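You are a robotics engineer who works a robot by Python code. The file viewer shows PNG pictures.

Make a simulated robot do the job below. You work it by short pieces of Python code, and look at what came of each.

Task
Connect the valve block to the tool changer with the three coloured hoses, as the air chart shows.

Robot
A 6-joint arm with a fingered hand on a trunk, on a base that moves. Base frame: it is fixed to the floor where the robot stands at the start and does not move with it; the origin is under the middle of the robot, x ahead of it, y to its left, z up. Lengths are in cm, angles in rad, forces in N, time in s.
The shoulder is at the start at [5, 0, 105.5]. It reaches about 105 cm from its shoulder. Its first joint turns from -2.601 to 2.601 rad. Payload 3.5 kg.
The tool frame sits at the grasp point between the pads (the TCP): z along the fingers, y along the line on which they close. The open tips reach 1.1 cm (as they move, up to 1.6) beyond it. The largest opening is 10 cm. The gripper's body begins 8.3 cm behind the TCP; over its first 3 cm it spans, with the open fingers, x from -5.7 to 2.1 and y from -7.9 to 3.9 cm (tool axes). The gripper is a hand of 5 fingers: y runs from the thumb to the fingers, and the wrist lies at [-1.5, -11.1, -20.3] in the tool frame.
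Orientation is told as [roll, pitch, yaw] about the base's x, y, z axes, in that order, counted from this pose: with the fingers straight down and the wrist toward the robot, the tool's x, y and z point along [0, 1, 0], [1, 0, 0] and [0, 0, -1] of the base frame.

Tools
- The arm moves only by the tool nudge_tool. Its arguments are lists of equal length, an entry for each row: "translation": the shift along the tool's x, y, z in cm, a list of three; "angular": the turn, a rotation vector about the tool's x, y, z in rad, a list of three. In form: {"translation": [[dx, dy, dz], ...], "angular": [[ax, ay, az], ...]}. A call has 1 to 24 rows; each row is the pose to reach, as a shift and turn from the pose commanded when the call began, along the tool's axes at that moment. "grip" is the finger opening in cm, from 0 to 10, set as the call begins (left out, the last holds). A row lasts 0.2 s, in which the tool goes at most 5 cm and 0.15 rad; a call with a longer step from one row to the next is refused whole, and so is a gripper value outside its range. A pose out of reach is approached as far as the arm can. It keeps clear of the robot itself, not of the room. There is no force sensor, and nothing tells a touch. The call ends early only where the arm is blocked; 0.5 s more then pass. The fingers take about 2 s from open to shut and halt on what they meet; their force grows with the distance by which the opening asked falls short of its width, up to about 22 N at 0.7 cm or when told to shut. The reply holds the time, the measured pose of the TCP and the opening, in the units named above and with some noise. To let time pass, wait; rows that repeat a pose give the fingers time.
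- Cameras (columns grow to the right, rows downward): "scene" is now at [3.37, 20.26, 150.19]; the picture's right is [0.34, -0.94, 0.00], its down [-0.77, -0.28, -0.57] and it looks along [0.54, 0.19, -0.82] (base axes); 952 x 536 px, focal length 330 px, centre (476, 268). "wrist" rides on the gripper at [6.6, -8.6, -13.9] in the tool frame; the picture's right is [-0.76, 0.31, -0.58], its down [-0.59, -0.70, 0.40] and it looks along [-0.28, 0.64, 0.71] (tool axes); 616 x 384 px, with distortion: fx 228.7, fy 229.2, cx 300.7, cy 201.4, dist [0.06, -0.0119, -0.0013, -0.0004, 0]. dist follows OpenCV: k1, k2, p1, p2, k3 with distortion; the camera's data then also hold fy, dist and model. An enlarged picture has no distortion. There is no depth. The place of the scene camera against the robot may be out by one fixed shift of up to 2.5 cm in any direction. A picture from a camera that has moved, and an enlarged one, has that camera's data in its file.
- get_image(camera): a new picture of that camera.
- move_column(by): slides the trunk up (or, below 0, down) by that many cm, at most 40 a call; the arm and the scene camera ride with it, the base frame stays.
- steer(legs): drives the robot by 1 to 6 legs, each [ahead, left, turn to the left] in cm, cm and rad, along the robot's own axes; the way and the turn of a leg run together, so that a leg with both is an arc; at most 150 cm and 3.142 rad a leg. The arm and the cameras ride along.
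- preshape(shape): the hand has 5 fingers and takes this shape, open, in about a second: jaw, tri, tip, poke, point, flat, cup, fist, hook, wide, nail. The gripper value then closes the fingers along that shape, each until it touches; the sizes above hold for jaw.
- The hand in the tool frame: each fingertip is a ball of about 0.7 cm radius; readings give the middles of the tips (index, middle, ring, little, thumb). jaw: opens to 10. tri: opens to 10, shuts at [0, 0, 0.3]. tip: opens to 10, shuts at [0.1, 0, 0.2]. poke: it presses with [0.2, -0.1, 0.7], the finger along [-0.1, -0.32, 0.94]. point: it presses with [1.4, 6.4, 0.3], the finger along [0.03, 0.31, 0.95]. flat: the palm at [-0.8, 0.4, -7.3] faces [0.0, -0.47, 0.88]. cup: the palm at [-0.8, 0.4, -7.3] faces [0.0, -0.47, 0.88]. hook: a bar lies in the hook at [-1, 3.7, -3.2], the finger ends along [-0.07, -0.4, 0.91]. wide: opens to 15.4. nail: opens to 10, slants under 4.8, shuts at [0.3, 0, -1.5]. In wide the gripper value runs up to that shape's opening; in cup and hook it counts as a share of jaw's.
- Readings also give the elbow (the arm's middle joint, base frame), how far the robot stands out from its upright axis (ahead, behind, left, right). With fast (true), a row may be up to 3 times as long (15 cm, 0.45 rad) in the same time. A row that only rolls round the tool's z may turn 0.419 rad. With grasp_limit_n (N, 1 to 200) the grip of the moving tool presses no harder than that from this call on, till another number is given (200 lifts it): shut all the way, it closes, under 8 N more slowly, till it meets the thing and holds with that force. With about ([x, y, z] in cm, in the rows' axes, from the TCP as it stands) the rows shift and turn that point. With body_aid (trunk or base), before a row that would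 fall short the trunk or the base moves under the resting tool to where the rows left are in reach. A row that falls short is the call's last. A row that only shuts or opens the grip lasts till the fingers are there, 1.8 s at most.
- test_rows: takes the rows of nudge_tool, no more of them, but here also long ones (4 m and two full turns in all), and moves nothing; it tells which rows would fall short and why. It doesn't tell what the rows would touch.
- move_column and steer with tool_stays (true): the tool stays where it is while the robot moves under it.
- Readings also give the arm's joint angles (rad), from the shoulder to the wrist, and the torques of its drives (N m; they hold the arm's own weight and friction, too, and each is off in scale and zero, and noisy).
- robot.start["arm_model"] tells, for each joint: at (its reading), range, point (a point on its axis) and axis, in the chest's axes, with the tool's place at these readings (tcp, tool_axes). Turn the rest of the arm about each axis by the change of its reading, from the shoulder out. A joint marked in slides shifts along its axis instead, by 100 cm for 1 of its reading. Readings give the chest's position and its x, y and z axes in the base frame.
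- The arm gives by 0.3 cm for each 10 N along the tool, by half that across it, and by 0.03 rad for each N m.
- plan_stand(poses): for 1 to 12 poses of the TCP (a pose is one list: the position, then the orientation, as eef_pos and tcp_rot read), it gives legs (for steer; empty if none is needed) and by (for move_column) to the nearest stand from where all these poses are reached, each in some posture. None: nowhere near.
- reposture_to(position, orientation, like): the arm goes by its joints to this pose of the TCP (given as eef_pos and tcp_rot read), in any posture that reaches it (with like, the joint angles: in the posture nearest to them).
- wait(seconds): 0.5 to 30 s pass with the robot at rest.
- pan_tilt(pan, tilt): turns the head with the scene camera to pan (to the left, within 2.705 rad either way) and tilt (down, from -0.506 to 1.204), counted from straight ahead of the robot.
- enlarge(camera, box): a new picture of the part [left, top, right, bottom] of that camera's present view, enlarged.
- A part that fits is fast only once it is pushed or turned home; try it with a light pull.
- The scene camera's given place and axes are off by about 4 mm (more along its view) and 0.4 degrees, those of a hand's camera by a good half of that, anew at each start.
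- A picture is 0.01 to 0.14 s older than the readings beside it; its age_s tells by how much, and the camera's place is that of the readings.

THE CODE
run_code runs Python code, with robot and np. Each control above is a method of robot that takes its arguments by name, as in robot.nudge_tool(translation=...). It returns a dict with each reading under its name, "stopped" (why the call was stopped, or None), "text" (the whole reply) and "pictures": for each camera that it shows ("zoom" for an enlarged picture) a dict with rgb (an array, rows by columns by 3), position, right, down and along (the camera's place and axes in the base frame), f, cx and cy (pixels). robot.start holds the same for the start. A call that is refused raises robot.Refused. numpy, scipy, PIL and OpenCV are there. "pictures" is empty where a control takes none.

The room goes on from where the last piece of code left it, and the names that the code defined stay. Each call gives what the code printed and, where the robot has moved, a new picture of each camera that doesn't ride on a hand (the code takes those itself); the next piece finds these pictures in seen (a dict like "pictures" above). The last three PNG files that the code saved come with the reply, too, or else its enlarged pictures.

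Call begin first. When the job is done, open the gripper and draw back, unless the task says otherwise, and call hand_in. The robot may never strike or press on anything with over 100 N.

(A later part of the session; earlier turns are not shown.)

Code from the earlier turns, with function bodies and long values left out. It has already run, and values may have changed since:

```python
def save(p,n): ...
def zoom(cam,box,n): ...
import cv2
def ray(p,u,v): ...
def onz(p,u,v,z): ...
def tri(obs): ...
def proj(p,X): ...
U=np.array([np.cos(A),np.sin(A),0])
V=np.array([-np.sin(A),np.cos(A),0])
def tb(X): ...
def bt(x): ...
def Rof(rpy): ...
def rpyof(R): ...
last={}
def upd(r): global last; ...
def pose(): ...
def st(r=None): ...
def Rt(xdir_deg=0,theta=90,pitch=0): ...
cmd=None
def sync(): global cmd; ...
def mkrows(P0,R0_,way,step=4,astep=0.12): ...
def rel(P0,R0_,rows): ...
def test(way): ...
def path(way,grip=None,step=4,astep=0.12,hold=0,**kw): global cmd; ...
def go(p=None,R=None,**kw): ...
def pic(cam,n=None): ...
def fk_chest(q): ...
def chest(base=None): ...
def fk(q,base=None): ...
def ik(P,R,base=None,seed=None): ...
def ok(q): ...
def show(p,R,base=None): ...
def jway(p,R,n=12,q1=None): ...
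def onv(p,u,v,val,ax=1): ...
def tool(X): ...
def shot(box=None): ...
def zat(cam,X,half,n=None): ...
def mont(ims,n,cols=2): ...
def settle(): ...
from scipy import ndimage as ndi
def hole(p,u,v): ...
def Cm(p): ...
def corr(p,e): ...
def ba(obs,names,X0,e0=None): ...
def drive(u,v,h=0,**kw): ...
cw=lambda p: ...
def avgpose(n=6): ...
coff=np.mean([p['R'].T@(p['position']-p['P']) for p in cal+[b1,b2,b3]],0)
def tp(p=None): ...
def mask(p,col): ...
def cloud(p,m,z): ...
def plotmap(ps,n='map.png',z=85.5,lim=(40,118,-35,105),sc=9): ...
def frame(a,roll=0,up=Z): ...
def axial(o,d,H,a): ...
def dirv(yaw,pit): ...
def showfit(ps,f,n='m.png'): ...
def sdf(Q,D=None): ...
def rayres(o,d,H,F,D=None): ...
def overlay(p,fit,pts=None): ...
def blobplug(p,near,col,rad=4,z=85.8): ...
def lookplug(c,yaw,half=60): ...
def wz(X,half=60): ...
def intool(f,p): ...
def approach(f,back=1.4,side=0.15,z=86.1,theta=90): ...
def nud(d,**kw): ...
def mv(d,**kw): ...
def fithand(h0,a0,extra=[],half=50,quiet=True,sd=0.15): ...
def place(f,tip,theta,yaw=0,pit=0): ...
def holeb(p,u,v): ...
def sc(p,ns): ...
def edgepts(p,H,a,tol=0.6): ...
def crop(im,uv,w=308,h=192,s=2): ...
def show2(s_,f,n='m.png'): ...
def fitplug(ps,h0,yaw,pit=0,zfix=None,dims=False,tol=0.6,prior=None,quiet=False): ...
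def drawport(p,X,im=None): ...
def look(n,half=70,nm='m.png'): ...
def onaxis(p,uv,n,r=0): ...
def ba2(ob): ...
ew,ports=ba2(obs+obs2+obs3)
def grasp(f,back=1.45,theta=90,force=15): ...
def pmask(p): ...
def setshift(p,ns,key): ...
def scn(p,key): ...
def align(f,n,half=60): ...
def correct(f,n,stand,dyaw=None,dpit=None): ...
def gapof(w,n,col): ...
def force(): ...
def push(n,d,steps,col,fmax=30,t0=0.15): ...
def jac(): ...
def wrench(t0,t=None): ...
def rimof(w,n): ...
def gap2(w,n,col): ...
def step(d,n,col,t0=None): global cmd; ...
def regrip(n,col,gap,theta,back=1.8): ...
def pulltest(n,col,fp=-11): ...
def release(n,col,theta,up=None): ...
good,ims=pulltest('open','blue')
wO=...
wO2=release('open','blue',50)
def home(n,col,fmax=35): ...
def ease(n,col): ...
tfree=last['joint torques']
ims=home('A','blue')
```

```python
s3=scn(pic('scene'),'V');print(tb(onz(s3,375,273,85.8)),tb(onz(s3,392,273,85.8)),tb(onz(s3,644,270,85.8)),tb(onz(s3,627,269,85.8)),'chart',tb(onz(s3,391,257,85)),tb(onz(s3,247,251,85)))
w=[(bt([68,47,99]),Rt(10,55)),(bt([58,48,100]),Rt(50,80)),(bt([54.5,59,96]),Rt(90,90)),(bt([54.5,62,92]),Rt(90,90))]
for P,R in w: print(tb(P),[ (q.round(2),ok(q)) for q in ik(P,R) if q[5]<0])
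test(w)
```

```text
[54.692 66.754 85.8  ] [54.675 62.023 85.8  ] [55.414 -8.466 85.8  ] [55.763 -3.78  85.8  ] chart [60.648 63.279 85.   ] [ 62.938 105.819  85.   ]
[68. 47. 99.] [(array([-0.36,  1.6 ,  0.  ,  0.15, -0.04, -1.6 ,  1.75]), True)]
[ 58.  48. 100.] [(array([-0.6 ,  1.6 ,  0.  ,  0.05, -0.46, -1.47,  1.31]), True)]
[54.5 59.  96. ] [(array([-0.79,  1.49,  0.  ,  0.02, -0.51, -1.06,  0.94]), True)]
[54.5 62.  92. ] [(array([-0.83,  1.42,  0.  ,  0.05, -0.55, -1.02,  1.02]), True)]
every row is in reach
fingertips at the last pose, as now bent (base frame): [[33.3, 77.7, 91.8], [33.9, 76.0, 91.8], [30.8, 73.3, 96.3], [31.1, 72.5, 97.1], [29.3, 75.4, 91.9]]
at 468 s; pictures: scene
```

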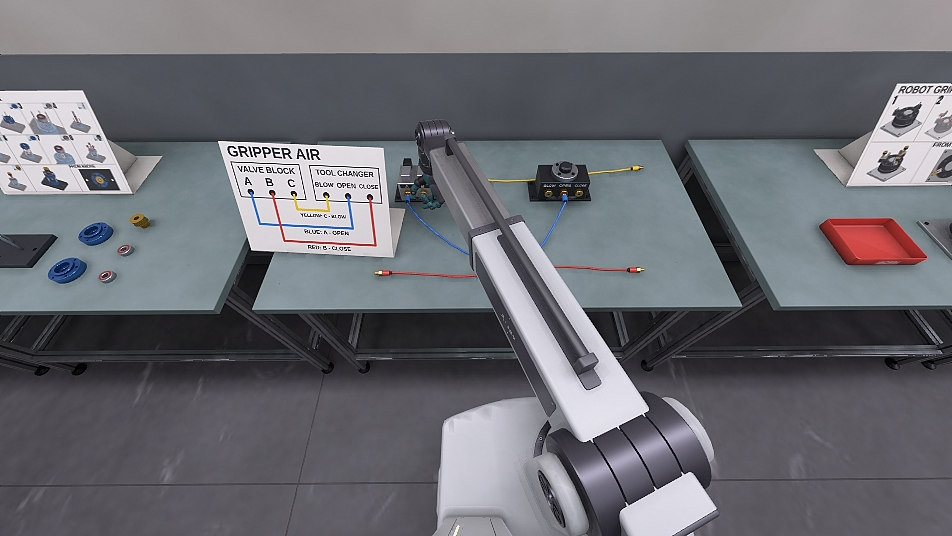

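```python
path(w,step=3,grip=3.2);settle()
f=lookplug([54.7,64.3],90);showfit([f['p']],f);pic('wrist','w.png');
```

```text
hex front [54.711 65.662 85.8  ] yaw,pitch,roll [ 90.551  -0.045 -24.159] n [348] med res 0.006
at 474 s; pictures: scene, m.png, w.png
```

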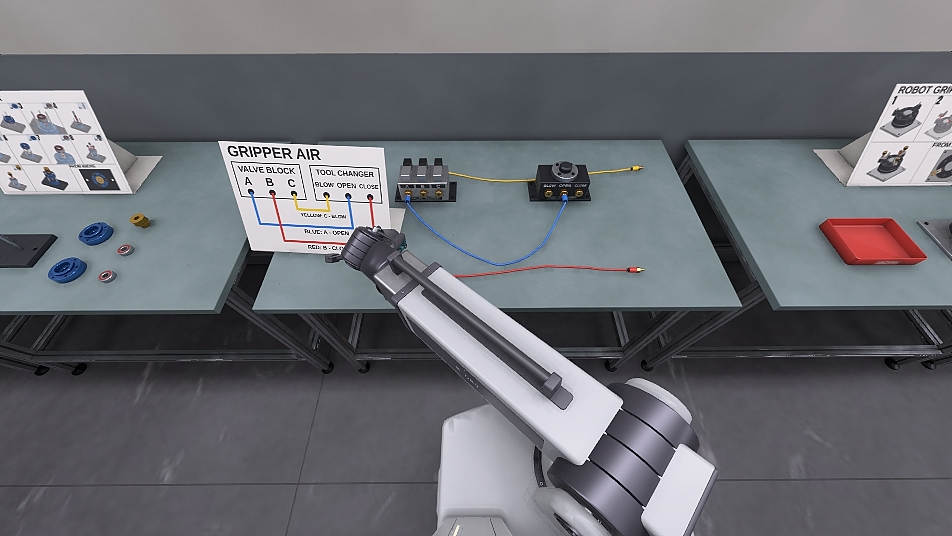

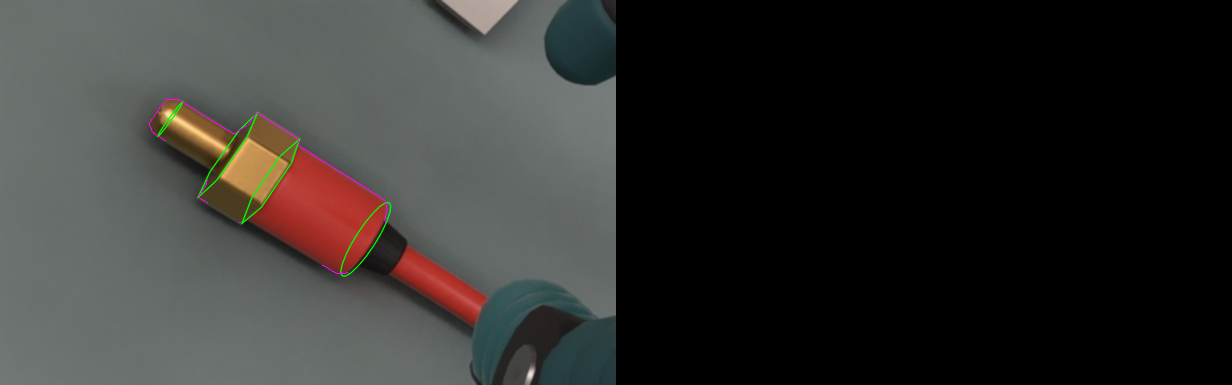

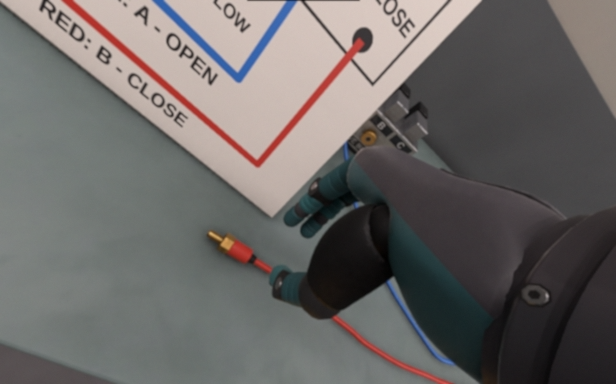

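```python
f=grasp(f,1.55)
PP=tb(ports['B'])
p_,R_=place(f,PP+[-2.5,0,0],48,yaw=-0.2);show(p_,R_)
path([(bt([55,57,93]),Rt(85,90)),(bt([63,52,94]),Rt(45,70)),(bt([72,53,93]),Rt(5,50)),(bt(p_+[-0.5,0,1]),R_),(bt(p_),R_)],step=1.5,astep=0.1);settle();st()
f=align(f,'B');f_=fithand(f['h'],f['at']);print(tb(f_['tip']-ports['B']))
```

```text
err [-0.014 -0.38   0.28 ]
hex front [54.772 65.547 85.8  ] yaw,pitch,roll [90.745  0.034 39.909] n [213] med res 0.004
in tool [ 1.393 -0.168  0.411] [ 1.    -0.005 -0.001] tcp [54.951 64.156 86.211] [-0.87, 11.64, -0.55, -4.62, 0.01, 0.49, -0.09]
plug tip [54.27  67.008 87.809] yaw,pitch [93.7 -2.5] | in tool: hex [ 1.349 -0.52   0.662] axis [ 0.997 -0.058  0.044] tip [ 2.77  -0.603  0.724] n [265]
0.6 [[0.94, 0.62, 0.22], [-0.94, 0.84, 0.49], [-0.04, -1.75, 0.35]]
   [75.686 54.252 89.652] [-0.39   1.457  0.     0.238  0.081 -1.424  2.021] True
   [75.686 54.252 89.652] [-0.389  1.457  0.     0.238 -3.061  1.424 -1.12 ] False
t 487.1 stopped None tcp(UVZ) [75.685 53.946 89.77 ] x [ 0.997 -0.076 -0.005] z [ 0.047  0.67  -0.741] gap 0.54 
  q [-0.384, 1.459, 0.0, 0.237, 0.086, -1.424, 2.014] base [ 2.654 22.314] 0.324 chest z 120.07
plug tip [78.582 54.623 89.868] yaw,pitch [-1.4  2.7] | in tool: hex [ 1.458 -0.642  0.389] axis [ 0.997 -0.072 -0.003] tip [ 2.879 -0.745  0.385] n [224, 108]
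tip - port [-2.436 -0.348  0.369]
plug tip [78.561 54.642 89.713] yaw,pitch [-1.9 -0.1] | in tool: hex [ 1.434 -0.609  0.473] axis [ 0.999 -0.032  0.027] tip [ 2.858 -0.654  0.512] n [266]
[-2.457 -0.328  0.214]
at 487 s; pictures: scene, m.png
```

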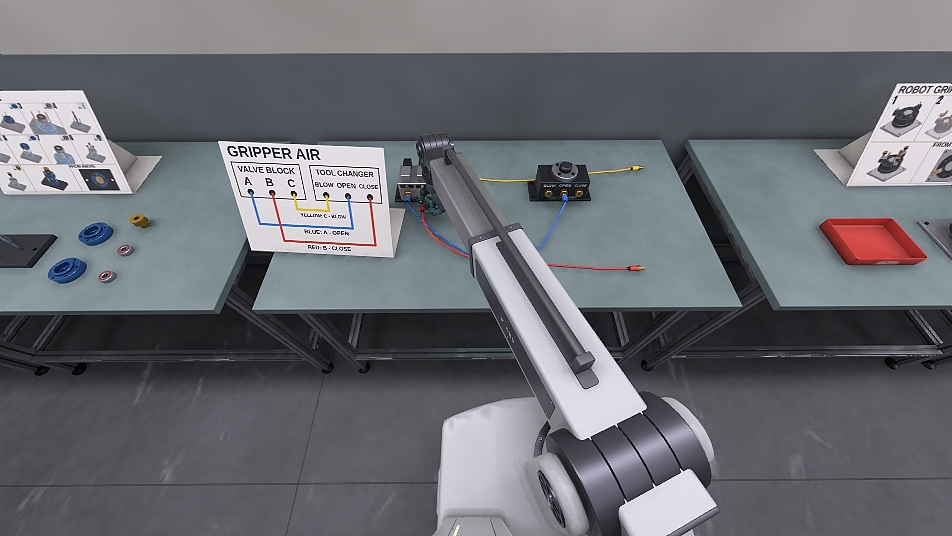

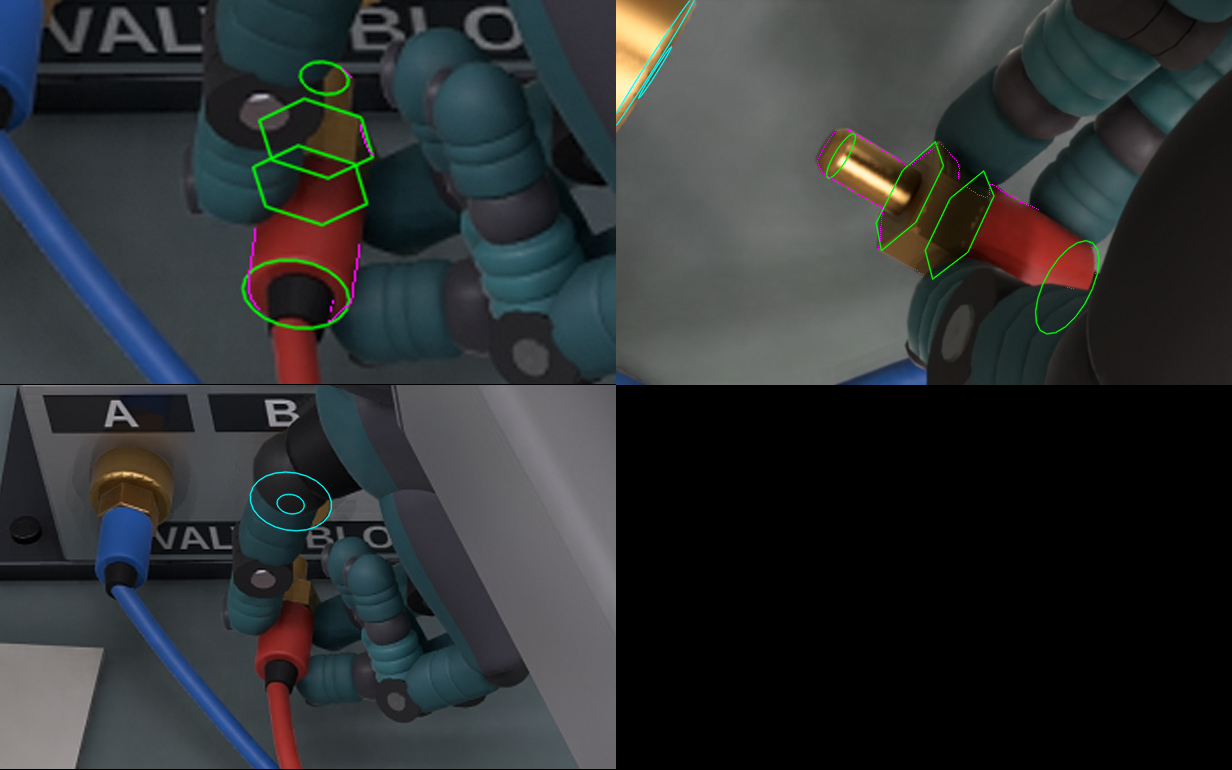

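```python
def avgfit(f,f_):
    g=dict(f);g['tip']=(f['tip']+f_['tip'])/2;g['x']=(f['x']+f_['x'])/2;return g
correct(avgfit(f,f_),'B',2.0)
f=align(f,'B');f_=fithand(f['h'],f['at']);g=avgfit(f,f_);print(tb(g['tip']-ports['B']))
d=tb(ports['B']-g['tip']);mv([d[0]-0.35,d[1]*0.6,d[2]*0.6],step=0.7);settle()
w,s=look('B',nm='z1.png')
```

```text
plug tip [79.057 54.911 89.625] yaw,pitch [-0.6  2.1] | in tool: hex [ 1.466 -0.647  0.304] axis [ 0.997 -0.075 -0.022] tip [ 2.887 -0.753  0.273] n [225, 109]
tip - port [-1.961 -0.059  0.126]
plug tip [78.997 54.96  89.323] yaw,pitch [-0.9 -2. ] | in tool: hex [ 1.41  -0.551  0.491] axis [ 0.999 -0.023  0.027] tip [ 2.834 -0.583  0.53 ] n [268]
[-1.991 -0.035 -0.025]
tcp [77.692 54.136 89.582] cmd [77.786 54.535 89.441] tq [-0.44, 18.58, -0.55, -2.84, 0.22, 0.14, -0.1] [[0.79, 0.68, 0.2], [-0.99, 0.94, 0.36], [-0.05, -1.67, 0.32]]
at 490 s; pictures: scene, m.png, z1.png
```

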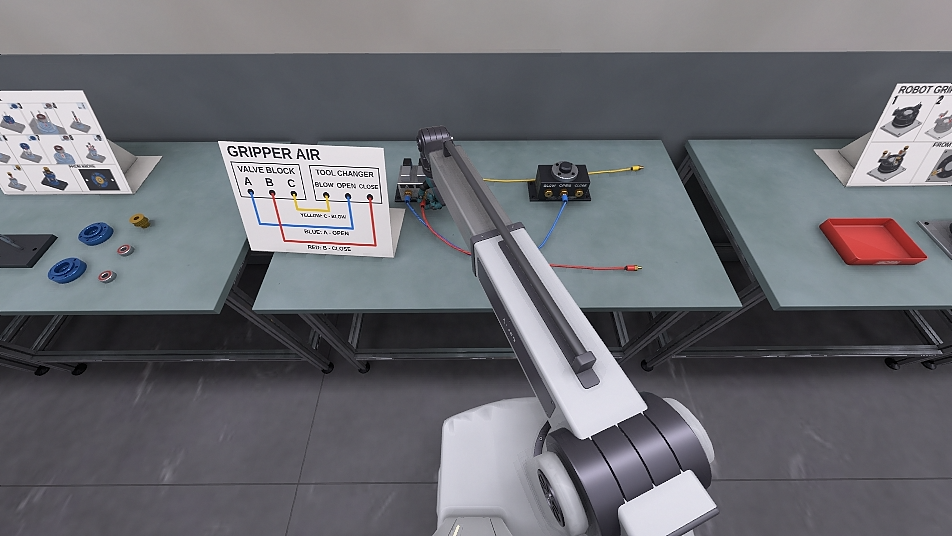

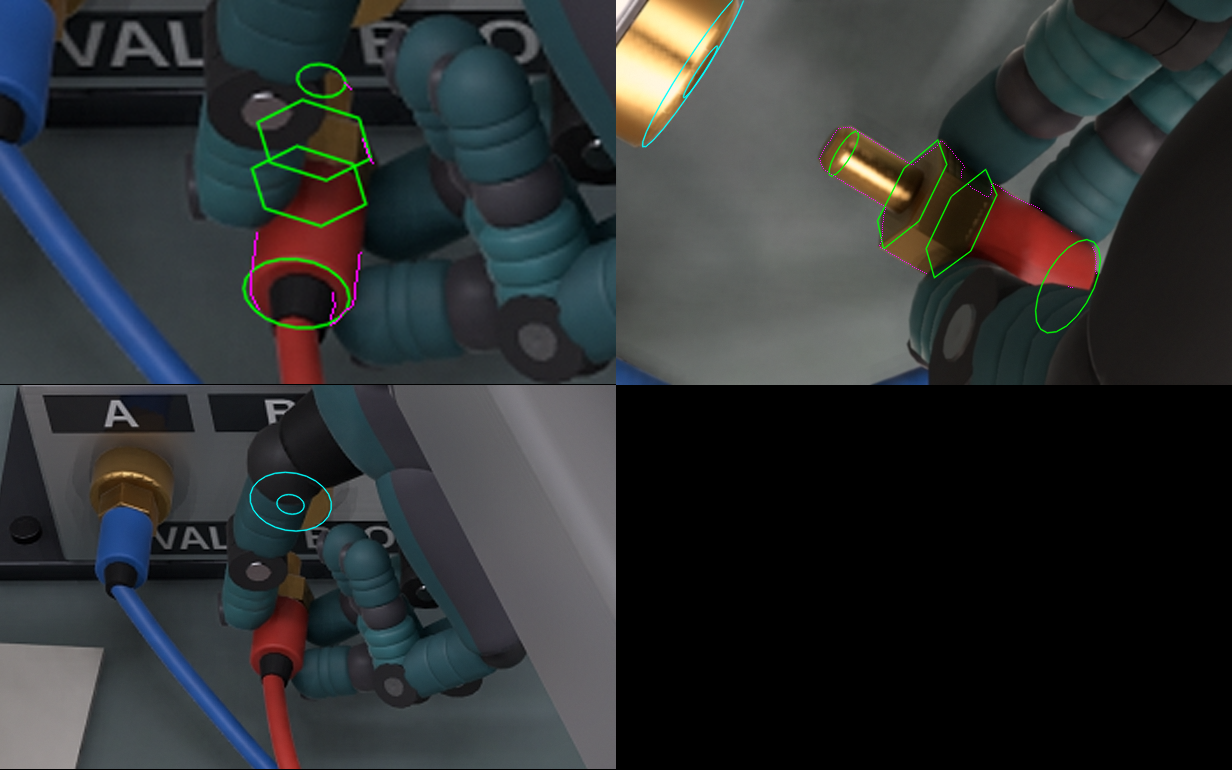

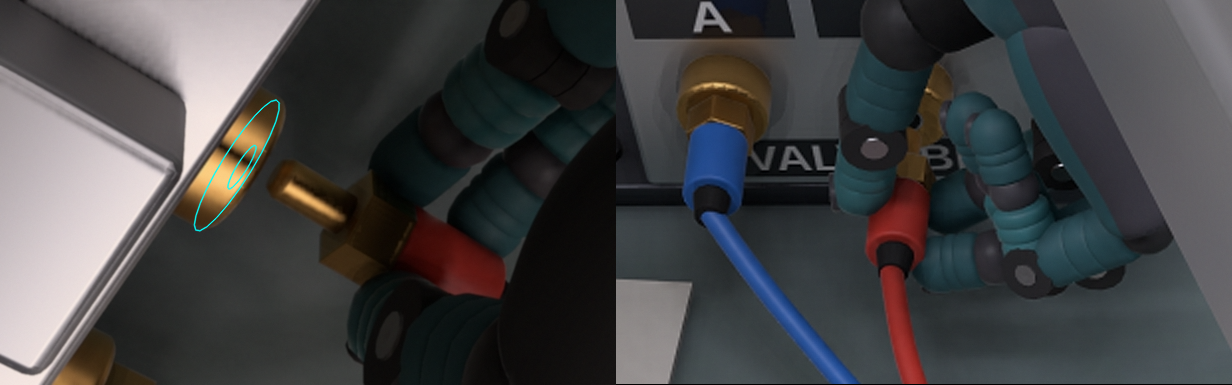

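```python
def latoff(w,n,tp_=(-0.8,-1.0,-1.2),tc=(0.25,0.35,0.45)):
    X=ports[n];c=np.array(w['position'])-X;c-=U*(c@U);c/=np.linalg.norm(c);sd=np.cross(U,c);sd*=np.sign(sd@V)
    im=cv2.GaussianBlur(w['rgb'].astype(np.float32),(0,0),0.8);ss=np.arange(-1.7,1.7,0.01);res=[]
    for tt in (tp_,tc):
        o=[]
        for t in tt:
            uv=np.array([proj(w,X+U*t+sd*s) for s in ss])-.5
            v=np.stack([ndi.map_coordinates(im[...,k],[uv[:,1],uv[:,0]],order=1) for k in range(3)],1)+1
            m=(v[:,0]-v[:,2]>0.3*v[:,0])&(v[:,0]>v[:,1]);k=np.nonzero(ndi.binary_opening(m,iterations=3))[0]
            o.append(((ss[k.min()]+ss[k.max()])/2,ss[k.max()]-ss[k.min()]) if len(k) else (np.nan,np.nan))
        res.append(np.array(o))
    print('pin',res[0].round(2).tolist(),'collar',res[1].round(2).tolist(),'sd',tb(sd).round(2));return np.median(res[0][:,0])-np.median(res[1][:,0])
print(latoff(w,'B'))
```

```text
pin [[-0.17, 0.7], [-0.17, 0.7], [-0.17, 0.69]] collar [[-0.04, 2.37], [-0.04, 2.37], [0.0, 2.28]] sd [0.   0.97 0.25]
-0.1250000000000001
at 490 s; pictures: none, as the robot has not moved
```

```python
mv([0,0.12,0]);settle();tfree=last['joint torques']
def insert(n,col,fmax=13):
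    ims=[];F=np.zeros(3)
    for i in range(12):
        ims.append(step([0.25,round(float(np.clip(-F[1]*0.012,-.04,.04)),2),0],n,col));F=ims[-1]['W']
        if F[0]>fmax: break
    mont(ims[-4:],'m.png');return ims
ims=insert('B','red')
```

```text
[0.25, -0.0, 0] tcp [77.95 54.29 89.53] gap 1.77 W [-0.1  0.1  0.5 -0.  -0.  -0. ] tips x [ 0.79 -0.99 -0.04]
[0.25, -0.0, 0] tcp [78.22 54.38 89.51] gap 1.48 W [-0.2 -0.4  0.2 -0.  -0.   0.1] tips x [ 0.79 -0.99 -0.04]
[0.25, 0.0, 0] tcp [78.42 54.36 89.5 ] gap 1.81 W [ 0.1  0.1  0.2 -0.  -0.   0. ] tips x [ 0.79 -0.99 -0.04]
[0.25, -0.0, 0] tcp [78.56 54.33 89.58] gap 1.62 W [ 2.9  1.4  0.1 -0.  -0.1  0. ] tips x [ 0.81 -0.99 -0.04]
[0.25, -0.02, 0] tcp [78.73 54.29 89.44] gap 1.46 W [ 5.6  2.  -0.3 -0.  -0.2  0.1] tips x [ 0.69 -0.99 -0.16]
[0.25, -0.02, 0] tcp [79.03 54.31 89.49] gap 1.09 W [ 8.5  3.7  0.9  0.  -0.2  0.1] tips x [ 0.98 -0.74 -0.16]
[0.25, -0.04, 0] tcp [79.11 54.38 89.33] gap 1.12 W [ 9.1  2.4 -0.6 -0.  -0.3  0.1] tips x [ 0.98 -1.03 -0.15]
[0.25, -0.03, 0] tcp [79.39 54.32 89.42] gap 0.90 W [14.8  3.6 -1.7 -0.  -0.4  0.2] tips x [ 0.98 -0.82 -0.07]
at 500 s; pictures: scene, m.png
```

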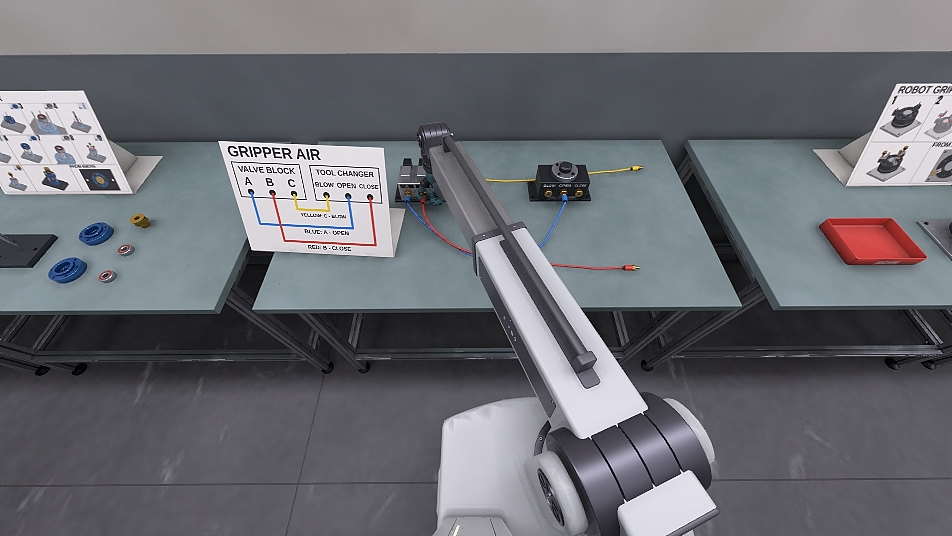

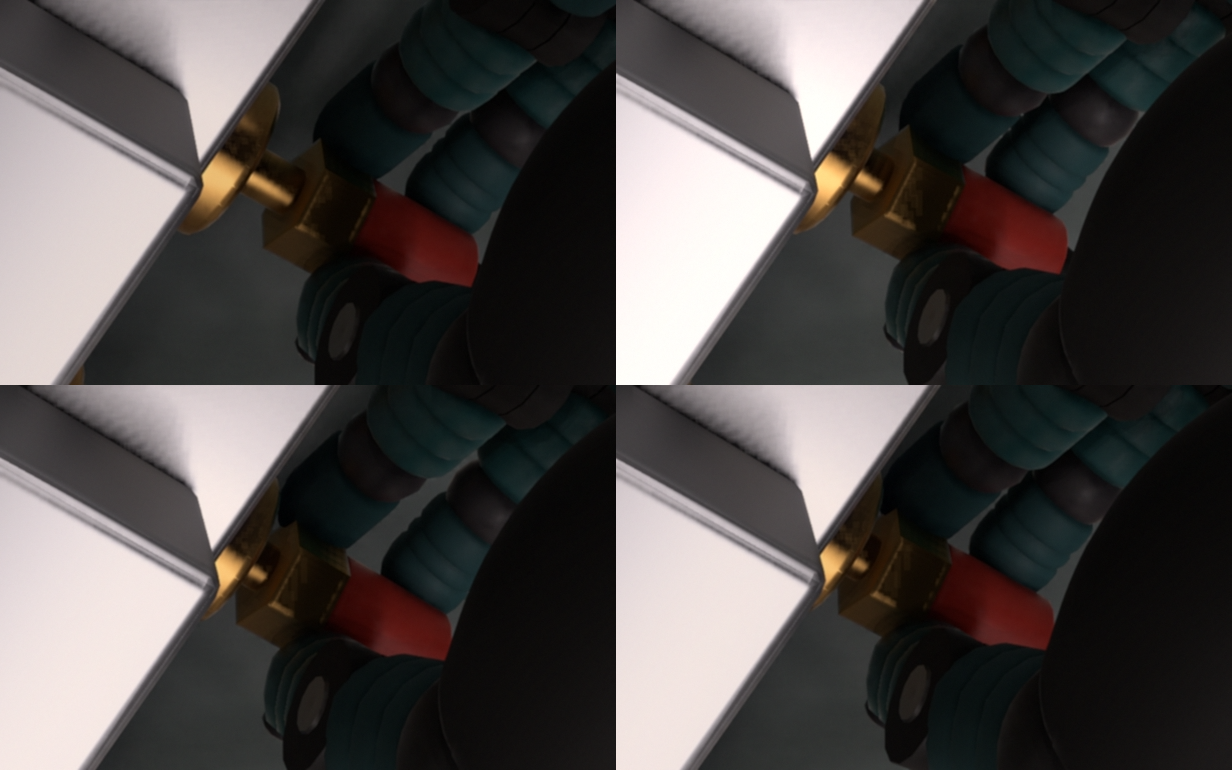

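```python
def gapof(w,n,col):
    X=ports[n];c=np.array(w['position'])-X;c-=U*(c@U);c/=np.linalg.norm(c);sd=np.cross(U,c)
    ts=np.arange(-3.2,-0.5,0.01);out=[];im=cv2.GaussianBlur(w['rgb'].astype(np.float32),(0,0),0.8)
    for ang in (-0.3,0,0.3):
        uv=np.array([proj(w,X+U*t+0.78*(c*np.cos(ang)+sd*np.sin(ang))) for t in ts])-.5
        v=np.stack([ndi.map_coordinates(im[...,k],[uv[:,1],uv[:,0]],order=1) for k in range(3)],1)+1
        m={'blue':v[:,2]>v[:,0]*1.2,'red':(v[:,1]<v[:,0]*0.48),'yellow':(v[:,1]>v[:,0]*0.74)&(v[:,0]>v[:,2]*2.2)}[col]
        k=np.nonzero(ndi.binary_opening(m,iterations=8))[0]
        out.append(-ts[k.max()]-0.88 if len(k) else np.nan)
    return np.array(out)
print([gapof(w,'B','red').round(2) for w in ims])
def regrip2(n,col,gap,back=1.85,theta=None):
    global tfree
    ease(n,col);sync();go(grip=2.8,hold=4);settle()
    w=wz(ports[n]-U*1.0,60);g=np.nanmean(gapof(w,n,col));g=g if abs(g-gap)<0.3 else gap
    h=w['TR'].T@(ports[n]-U*g-w['TP']);print('gap',g,'hex in tool',h)
    R=cmd[1];Rn=R if theta is None else Rt(-0.2,theta)
    tgt=ports[n]-U*g-Rn@np.array([back,-0.12,0.3])
    path([(cmd[0]+(tgt-w['TP']),Rn)],step=0.5,astep=0.04);settle();tfree=last['joint torques']
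    w=wz(ports[n]-U*1.0,60);print('hex in tool',w['TR'].T@(ports[n]-U*g-w['TP']),gapof(w,n,col))
    go(grip=0,grasp_limit_n=200,hold=3);settle();w2=wz(ports[n]-U*1.0,60);mont([w,w2],'z1.png')
regrip2('B','red',0.55,theta=48)
ims=home('B','red',33);mont(ims[-2:],'m.png')
```

```text
[array([1.73, 1.69, 1.68]), array([1.43, 1.4 , 1.4 ]), array([1.23, 1.2 , 1.19]), array([1.13, 1.1 , 1.1 ]), array([0.99, 0.94, 0.94]), array([0.6 , 0.56, 0.55]), array([0.54, 0.51, 0.51]), array([0.31, 0.28, 0.28])]
[-0.4, -0.04, 0.02] tcp [79.1  54.24 89.49] gap 0.49 W [ 5.9 -0.  -0.4 -0.  -0.2  0.1] tips x [ 0.98 -0.79  0.04]
[-0.17, 0.0, 0.0] tcp [79.06 54.2  89.51] gap 0.47 W [ 0.8 -1.2 -1.2 -0.  -0.1  0. ] tips x [ 0.98 -0.79  0.09]
gap 0.47000000000003955 hex in tool [ 1.427 -0.68   0.461]
hex in tool [ 1.841 -0.301  0.354] [0.5  0.46 0.46]
[0.3, 0.0, -0.01] tcp [78.8  54.6  89.72] gap 0.55 W [ 6.   1.7  0.7  0.  -0.2  0.1] tips x [ 0.65 -1.09 -0.07]
[0.3, -0.02, -0.01] tcp [78.92 54.49 89.67] gap 0.53 W [13.2  3.7 -0.9  0.  -0.4  0.1] tips x [ 0.72 -1.09 -0.24]
[0.3, -0.04, 0.01] tcp [79.02 54.49 89.69] gap 0.54 W [17.4  4.6 -0.7  0.  -0.5  0.2] tips x [ 0.61 -1.09 -0.3 ]
[0.17, -0.05, 0.01] tcp [79.2  54.45 89.65] gap 0.45 W [19.5  5.4 -0.6  0.  -0.6  0.2] tips x [ 0.91 -1.   -0.28]
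[0.17, -0.05, 0.01] tcp [79.52 54.47 89.64] gap 0.13 W [18.4  3.1 -0.9 -0.  -0.6  0.3] tips x [ 0.72 -0.98 -0.4 ]
[0.17, -0.04, 0.01] tcp [79.54 54.46 89.65] gap 0.13 W [22.5  3.5 -1.4 -0.  -0.7  0.4] tips x [ 0.72 -0.98 -0.4 ]
[0.17, -0.04, 0.02] tcp [79.56 54.46 89.65] gap 0.13 W [25.8  2.2 -2.4 -0.  -0.8  0.5] tips x [ 0.72 -0.98 -0.4 ]
[0.17, -0.03, 0.03] tcp [79.51 54.58 89.7 ] gap 0.21 W [33.3  3.3 -4.1 -0.  -1.   0.6] tips x [ 0.72 -0.98 -0.45]
[0, 0.08, 0] tcp [79.52 54.58 89.7 ] gap 0.20 W [31.8  5.  -2.6 -0.  -1.   0.7] tips x [ 0.72 -0.98 -0.45]
[0, 0, 0.1] tcp [79.53 54.6  89.73] gap 0.19 W [30.7  5.1 -0.8  0.  -0.9  0.6] tips x [ 0.72 -0.98 -0.39]
[0, -0.16, 0] tcp [79.53 54.58 89.74] gap 0.20 W [29.6  2.  -0.5 -0.  -1.   0.5] tips x [ 0.72 -0.98 -0.41]
[0, 0, -0.2] tcp [79.57 54.56 89.73] gap 0.17 W [30.6  1.  -6.5 -0.  -0.9  0.6] tips x [ 0.72 -0.98 -0.48]
[0, 0.08, 0.1] tcp [79.6  54.57 89.73] gap 0.16 W [33.8  3.2 -6.9 -0.  -1.   0.7] tips x [ 0.72 -0.98 -0.44]
at 521 s; pictures: scene, z1.png, m.png
```

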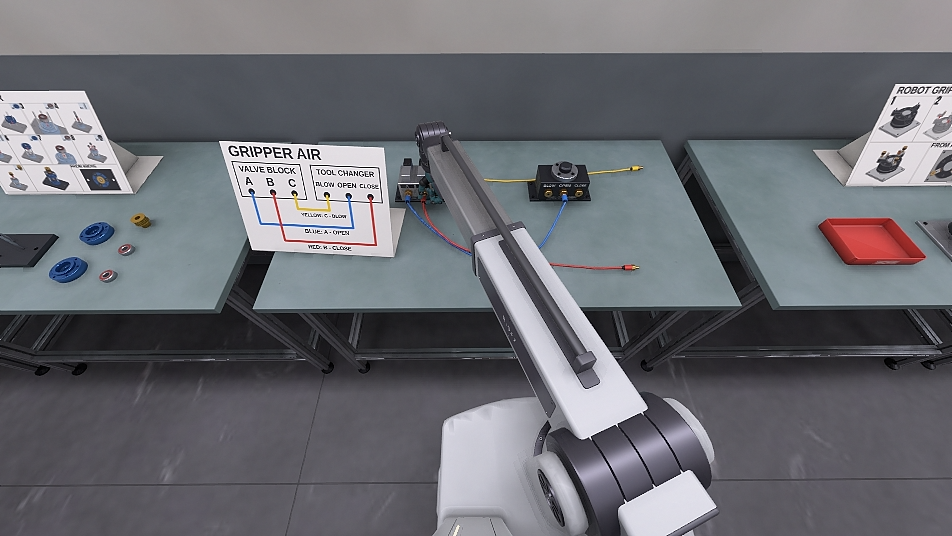

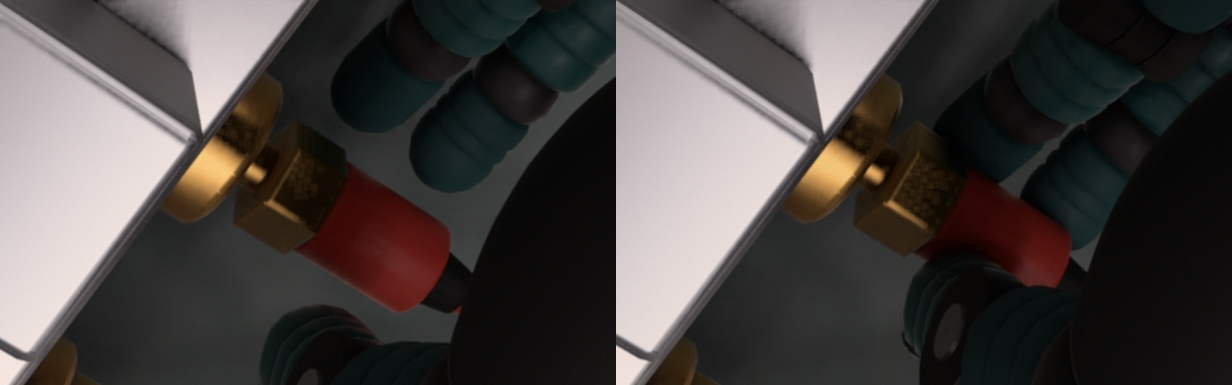

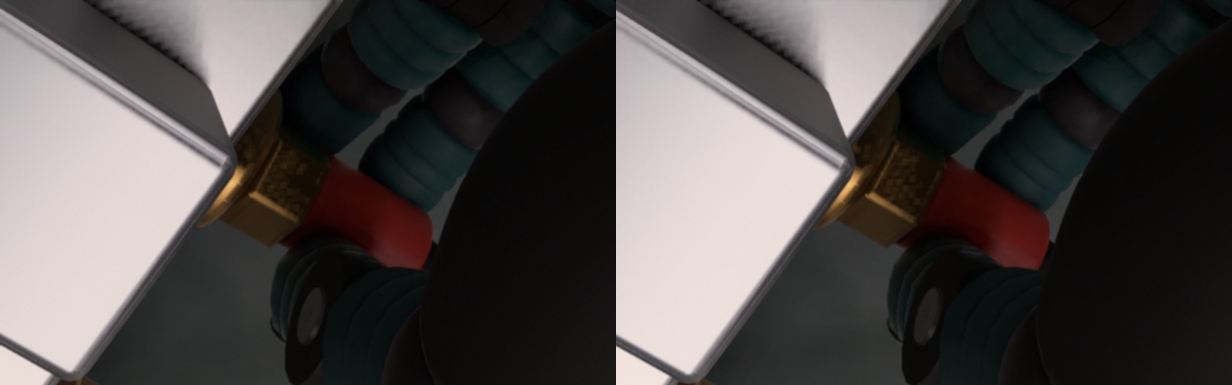

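```python
good,ims=pulltest('B','red',-10);print(good)
if good:
    ims=home('B','red',36);ease('B','red');wB=release('B','red',48)
```

```text
[-0.3, 0, 0] tcp [79.56 54.56 89.73] gap 0.15 W [23.5  1.6 -4.4 -0.  -0.7  0.5] tips x [ 0.72 -0.98 -0.41]
[-0.3, 0, 0] tcp [79.57 54.59 89.73] gap 0.08 W [13.9  1.3 -2.1  0.  -0.4  0.3] tips x [ 0.72 -0.98 -0.41]
[-0.3, 0, 0] tcp [79.36 54.64 89.75] gap 0.20 W [ 4.4 -0.8  1.4  0.  -0.1  0.1] tips x [ 0.9  -0.98 -0.36]
[-0.3, 0, 0] tcp [79.43 54.5  89.65] gap 0.07 W [-3.2 -2.4  2.  -0.   0.1  0. ] tips x [ 0.9  -0.98 -0.24]
[-0.15, 0, 0] tcp [79.41 54.49 89.64] gap 0.07 W [-7.4 -3.3  1.9 -0.   0.2 -0. ] tips x [ 0.9  -0.98 -0.27]
[-0.15, 0, 0] tcp [79.47 54.59 89.71] gap -0.03 W [-10.9  -4.5   2.7  -0.    0.2  -0. ] tips x [ 0.9  -0.98 -0.27]
[np.float64(0.33), 0, 0] tcp [79.42 54.56 89.68] gap 0.10 W [-2.4 -2.4  1.2 -0.   0.   0.1] tips x [ 0.9  -0.98 -0.19]
True
[0.3, 0.03, -0.01] tcp [79.47 54.6  89.68] gap 0.09 W [ 6.3 -0.5  0.8 -0.  -0.3  0.2] tips x [ 0.9  -0.98 -0.44]
[0.3, 0.01, -0.01] tcp [79.57 54.45 89.8 ] gap 0.11 W [15.5  1.2  0.1  0.  -0.4  0.4] tips x [ 0.84 -1.04 -0.34]
[0.17, -0.01, -0.0] tcp [79.64 54.46 89.84] gap 0.12 W [18.7  1.9 -0.4  0.  -0.4  0.5] tips x [ 0.84 -0.93 -0.46]
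[0.17, -0.02, 0.0] tcp [79.6  54.58 89.69] gap 0.09 W [27.2  4.1 -4.7 -0.  -0.8  0.6] tips x [ 0.84 -0.93 -0.42]
[0.17, -0.05, 0.05] tcp [79.63 54.56 89.71] gap 0.09 W [30.   3.  -3.3 -0.  -0.9  0.6] tips x [ 0.84 -0.93 -0.42]
[0.17, -0.04, 0.04] tcp [79.78 54.53 89.87] gap 0.03 W [33.9  3.6 -3.7 -0.  -1.1  0.6] tips x [ 0.84 -0.93 -0.55]
[0.17, -0.04, 0.04] tcp [79.83 54.52 89.89] gap 0.02 W [38.4  4.4 -4.2 -0.  -1.2  0.7] tips x [ 0.84 -0.93 -0.55]
[0, 0.08, 0] tcp [79.84 54.52 89.88] gap 0.00 W [37.8  4.2 -4.  -0.  -1.2  0.8] tips x [ 0.84 -0.93 -0.55]
[0, 0, 0.1] tcp [79.82 54.46 89.82] gap 0.01 W [37.8  4.6 -2.1 -0.  -1.1  0.8] tips x [ 0.84 -0.93 -0.5 ]
[0, -0.16, 0] tcp [79.83 54.46 89.82] gap -0.02 W [37.7  3.2 -2.  -0.  -1.2  0.8] tips x [ 0.84 -0.93 -0.5 ]
[0, 0, -0.2] tcp [79.75 54.41 89.76] gap 0.05 W [33.6  0.5 -5.8 -0.  -1.1  0.7] tips x [ 0.84 -0.93 -0.58]
[0, 0.08, 0.1] tcp [79.83 54.48 89.98] gap 0.05 W [38.4  4.2 -4.7  0.  -1.1  0.8] tips x [ 0.84 -0.93 -0.54]
[-0.4, -0.05, 0.05] tcp [79.73 54.43 89.84] gap 0.03 W [21.  -0.6 -1.3 -0.  -0.7  0.5] tips x [ 0.84 -0.94 -0.39]
[-0.4, 0.01, 0.02] tcp [79.6  54.39 89.75] gap 0.06 W [10.  -1.4  1.1 -0.  -0.4  0.2] tips x [ 0.92 -0.94 -0.39]
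[-0.29, 0.02, -0.01] tcp [79.55 54.38 89.74] gap 0.05 W [ 3.4 -3.1  1.6  0.  -0.1  0.2] tips x [ 0.92 -0.94 -0.26]
[-0.1, 0.04, -0.02] tcp [79.51 54.53 89.76] gap 0.05 W [-0.9 -3.8  2.1 -0.   0.   0.1] tips x [ 0.92 -0.94 -0.26]
[ 81.138  47.217 110.504] gap [-0.02 -0.03 -0.03] [0.14 0.13]
at 547 s; pictures: scene, m.png
```

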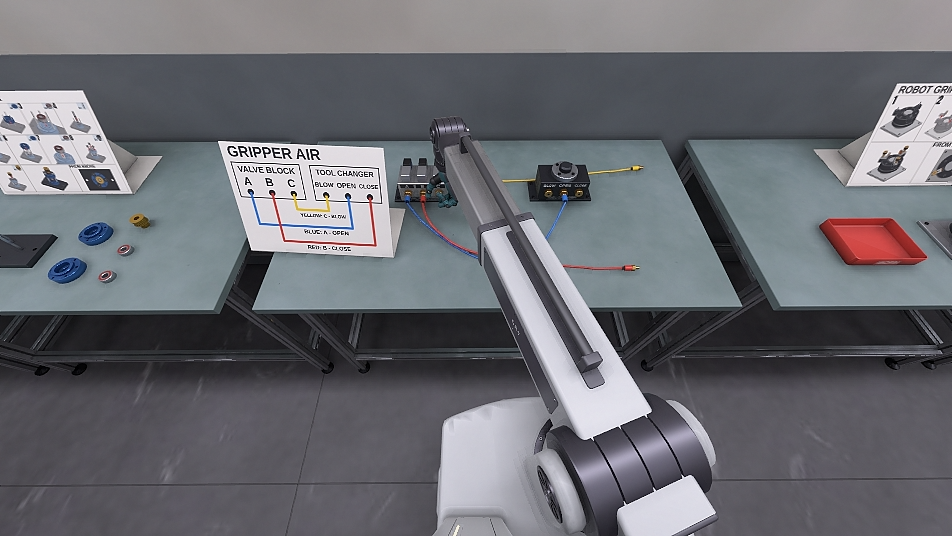

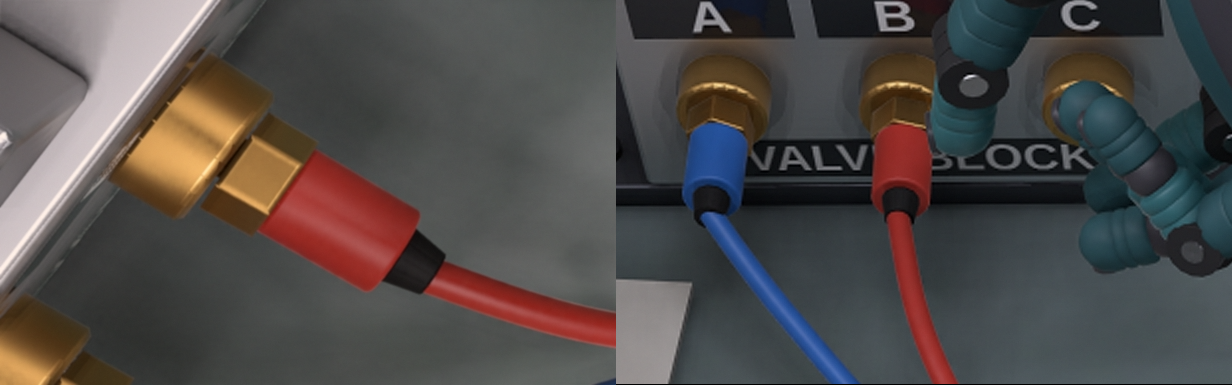

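```python
s3=scn(seen['scene'],'T');print(tb(onz(s3,640,268,85.8)),tb(onz(s3,622,268,85.8)))
w=[(bt([70,45,99]),Rt(0,50)),(bt([62,10,98]),Rt(-30,75)),(bt([56.5,0,95]),Rt(-75,90)),(bt([56,-2.5,92]),Rt(-90,90)),(bt([56,-4.5,86]),Rt(-90,90))]
for P,R in w: print(tb(P),[ (q.round(2),ok(q)) for q in ik(P,R) if q[5]<0])
test(w)
```

```text
[55.982 -7.639 85.8  ] [56.001 -2.574 85.8  ]
[70. 45. 99.] [(array([-0.3 ,  1.6 ,  0.  ,  0.15,  0.05, -1.58,  1.87]), True)]
[62. 10. 98.] [(array([ 0.11,  1.58,  0.  ,  0.08, -0.36, -1.72,  1.95]), True)]
[56.5 -0.  95. ] [(array([ 0.29,  1.49,  0.  ,  0.14, -0.36, -2.03,  2.51]), False)]
[56.  -2.5 92. ] [(array([ 0.37,  1.45,  0.  ,  0.16, -0.25, -2.05,  2.72]), False)]
[56.  -4.5 86. ] [(array([ 0.4 ,  1.36,  0.  ,  0.18, -0.26, -1.95,  2.72]), True)]
would fall short: row 3, 4 (row 3: joint 5 at its end (1 is at the shoulder); short by 0.8 cm and 0.07 rad; another posture of the arm reaches the last pose; with body_aid the robot looks for a place from which the rows are in reach)
fingertips at the last pose, as now bent (base frame): [[52.8, 12.1, 85.6], [52.2, 13.8, 85.6], [55.4, 16.5, 90.1], [55.0, 17.3, 90.9], [56.7, 14.4, 85.7]]
at 547 s; pictures: scene
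```

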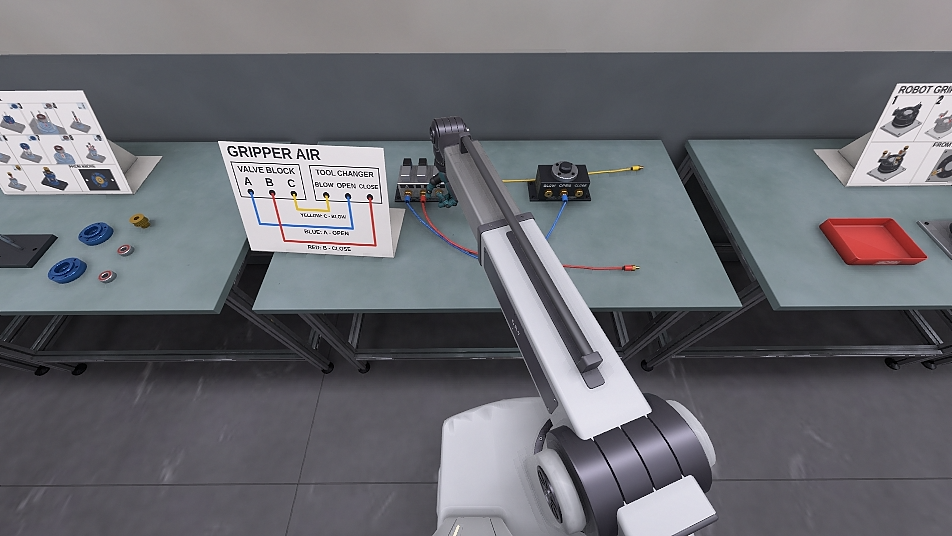

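```python
w=[(bt([70,45,99]),Rt(0,50)),(bt([62,10,98]),Rt(-30,72)),(bt([56.5,0,94]),Rt(-75,80)),(bt([56,-3,90.5]),Rt(-90,83))]
for P,R in w+[(bt([56,-4.5,88.6]),Rt(-90,90))]: print(tb(P),[ (q.round(2),ok(q)) for q in ik(P,R) if q[5]<0])
path(w,step=3,grip=3.2);settle()
f=lookplug([56,-5],-90);showfit([f['p']],f)
```

```text
[70. 45. 99.] [(array([-0.3 ,  1.6 ,  0.  ,  0.15,  0.05, -1.58,  1.87]), True)]
[62. 10. 98.] [(array([ 0.13,  1.58,  0.  ,  0.08, -0.31, -1.7 ,  1.93]), True)]
[56.5 -0.  94. ] [(array([ 0.32,  1.5 ,  0.  ,  0.11, -0.27, -1.89,  2.52]), True)]
[56.  -3.  90.5] [(array([ 0.39,  1.44,  0.  ,  0.14, -0.21, -1.92,  2.72]), True)]
[56.  -4.5 88.6] [(array([ 0.4 ,  1.4 ,  0.  ,  0.17, -0.26, -1.99,  2.71]), True)]
hex front [55.962 -5.934 85.804] yaw,pitch,roll [-89.22   -0.034  39.388] n [338] med res 0.006
at 554 s; pictures: scene, m.png
```

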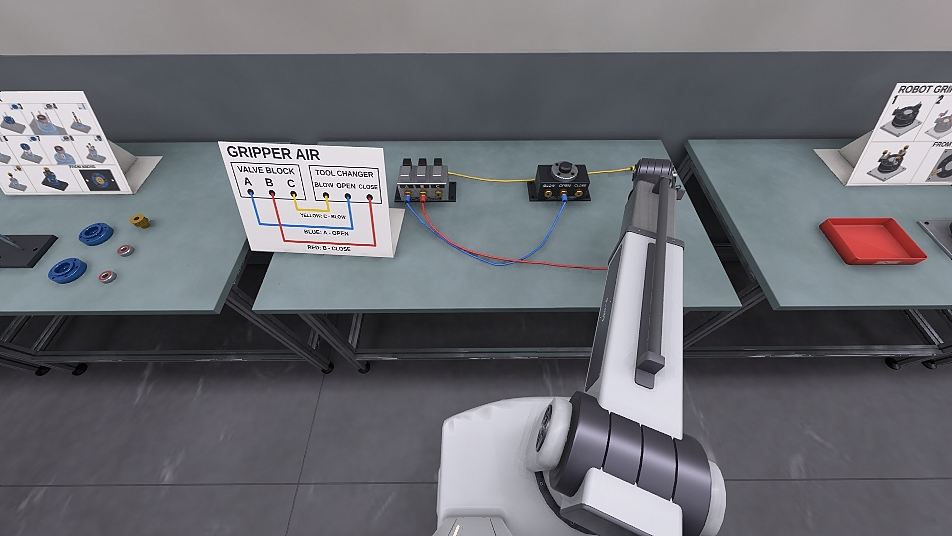

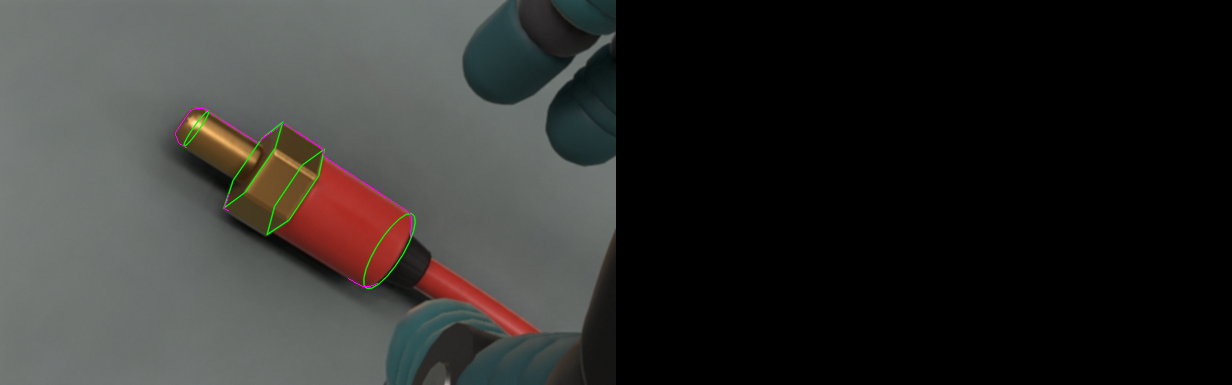

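```python
f=grasp(f,1.55)
PP=tb(ports['close'])
p_,R_=place(f,PP+[-2.5,0,0],50,yaw=-0.2);show(p_,R_)
path([(bt([58,-1,91]),Rt(-75,78)),(bt([65,3,92]),Rt(-35,62)),(bt([72,4.5,91.5]),Rt(-5,52)),(bt(p_+[-0.5,0,0.5]),R_),(bt(p_),R_)],step=1.5,astep=0.1);settle();st()
f=align(f,'close');f_=fithand(f['h'],f['at']);print(tb(f_['tip']-ports['close']))
```

```text
err [-0.144 -0.259  0.086]
hex front [55.946 -6.061 85.799] yaw,pitch,roll [-88.944   0.15   39.597] n [215] med res 0.005
in tool [ 1.583 -0.099  0.361] [ 1.    -0.005 -0.004] tcp [55.826 -4.48  86.163] [-0.7, 12.48, -0.62, -5.21, 0.05, -0.48, -0.12]
plug tip [55.931 -7.193 88.127] yaw,pitch [-94.1   0.8] | in tool: hex [ 1.445 -0.172  0.485] axis [ 0.996  0.085 -0.015] tip [ 2.864 -0.051  0.463] n [270]
0.79 [[0.9, 1.02, 0.29], [-0.8, 0.9, 0.38], [0.12, -1.55, 0.33]]
   [75.687  5.555 89.7  ] [ 0.307  1.456  0.     0.214  0.062 -1.434  1.178] True
   [75.687  5.555 89.7  ] [ 0.307  1.456  0.     0.214 -3.079  1.435 -1.963] False
t 565.8 stopped None tcp(UVZ) [75.765  5.421 89.62 ] x [0.997 0.067 0.043] z [-0.01   0.645 -0.764] gap 0.93 
  q [0.311, 1.456, 0.0, 0.218, 0.066, -1.438, 1.176] base [ 2.654 22.314] 0.324 chest z 120.34
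plug tip [78.353  5.459 89.264] yaw,pitch [-6.1 -5.4] | in tool: hex [ 1.312 -0.004  0.25 ] axis [ 0.975  0.221 -0.007] tip [2.702 0.311 0.241] n [206, 85]
tip - port [-2.679 -0.637 -0.237]
plug tip [78.308  5.49  88.965] yaw,pitch [-6. -7.] | in tool: hex [1.263 0.136 0.469] axis [0.971 0.238 0.015] tip [2.647 0.475 0.49 ] n [252]
[-2.723 -0.606 -0.536]
at 566 s; pictures: scene, m.png
```

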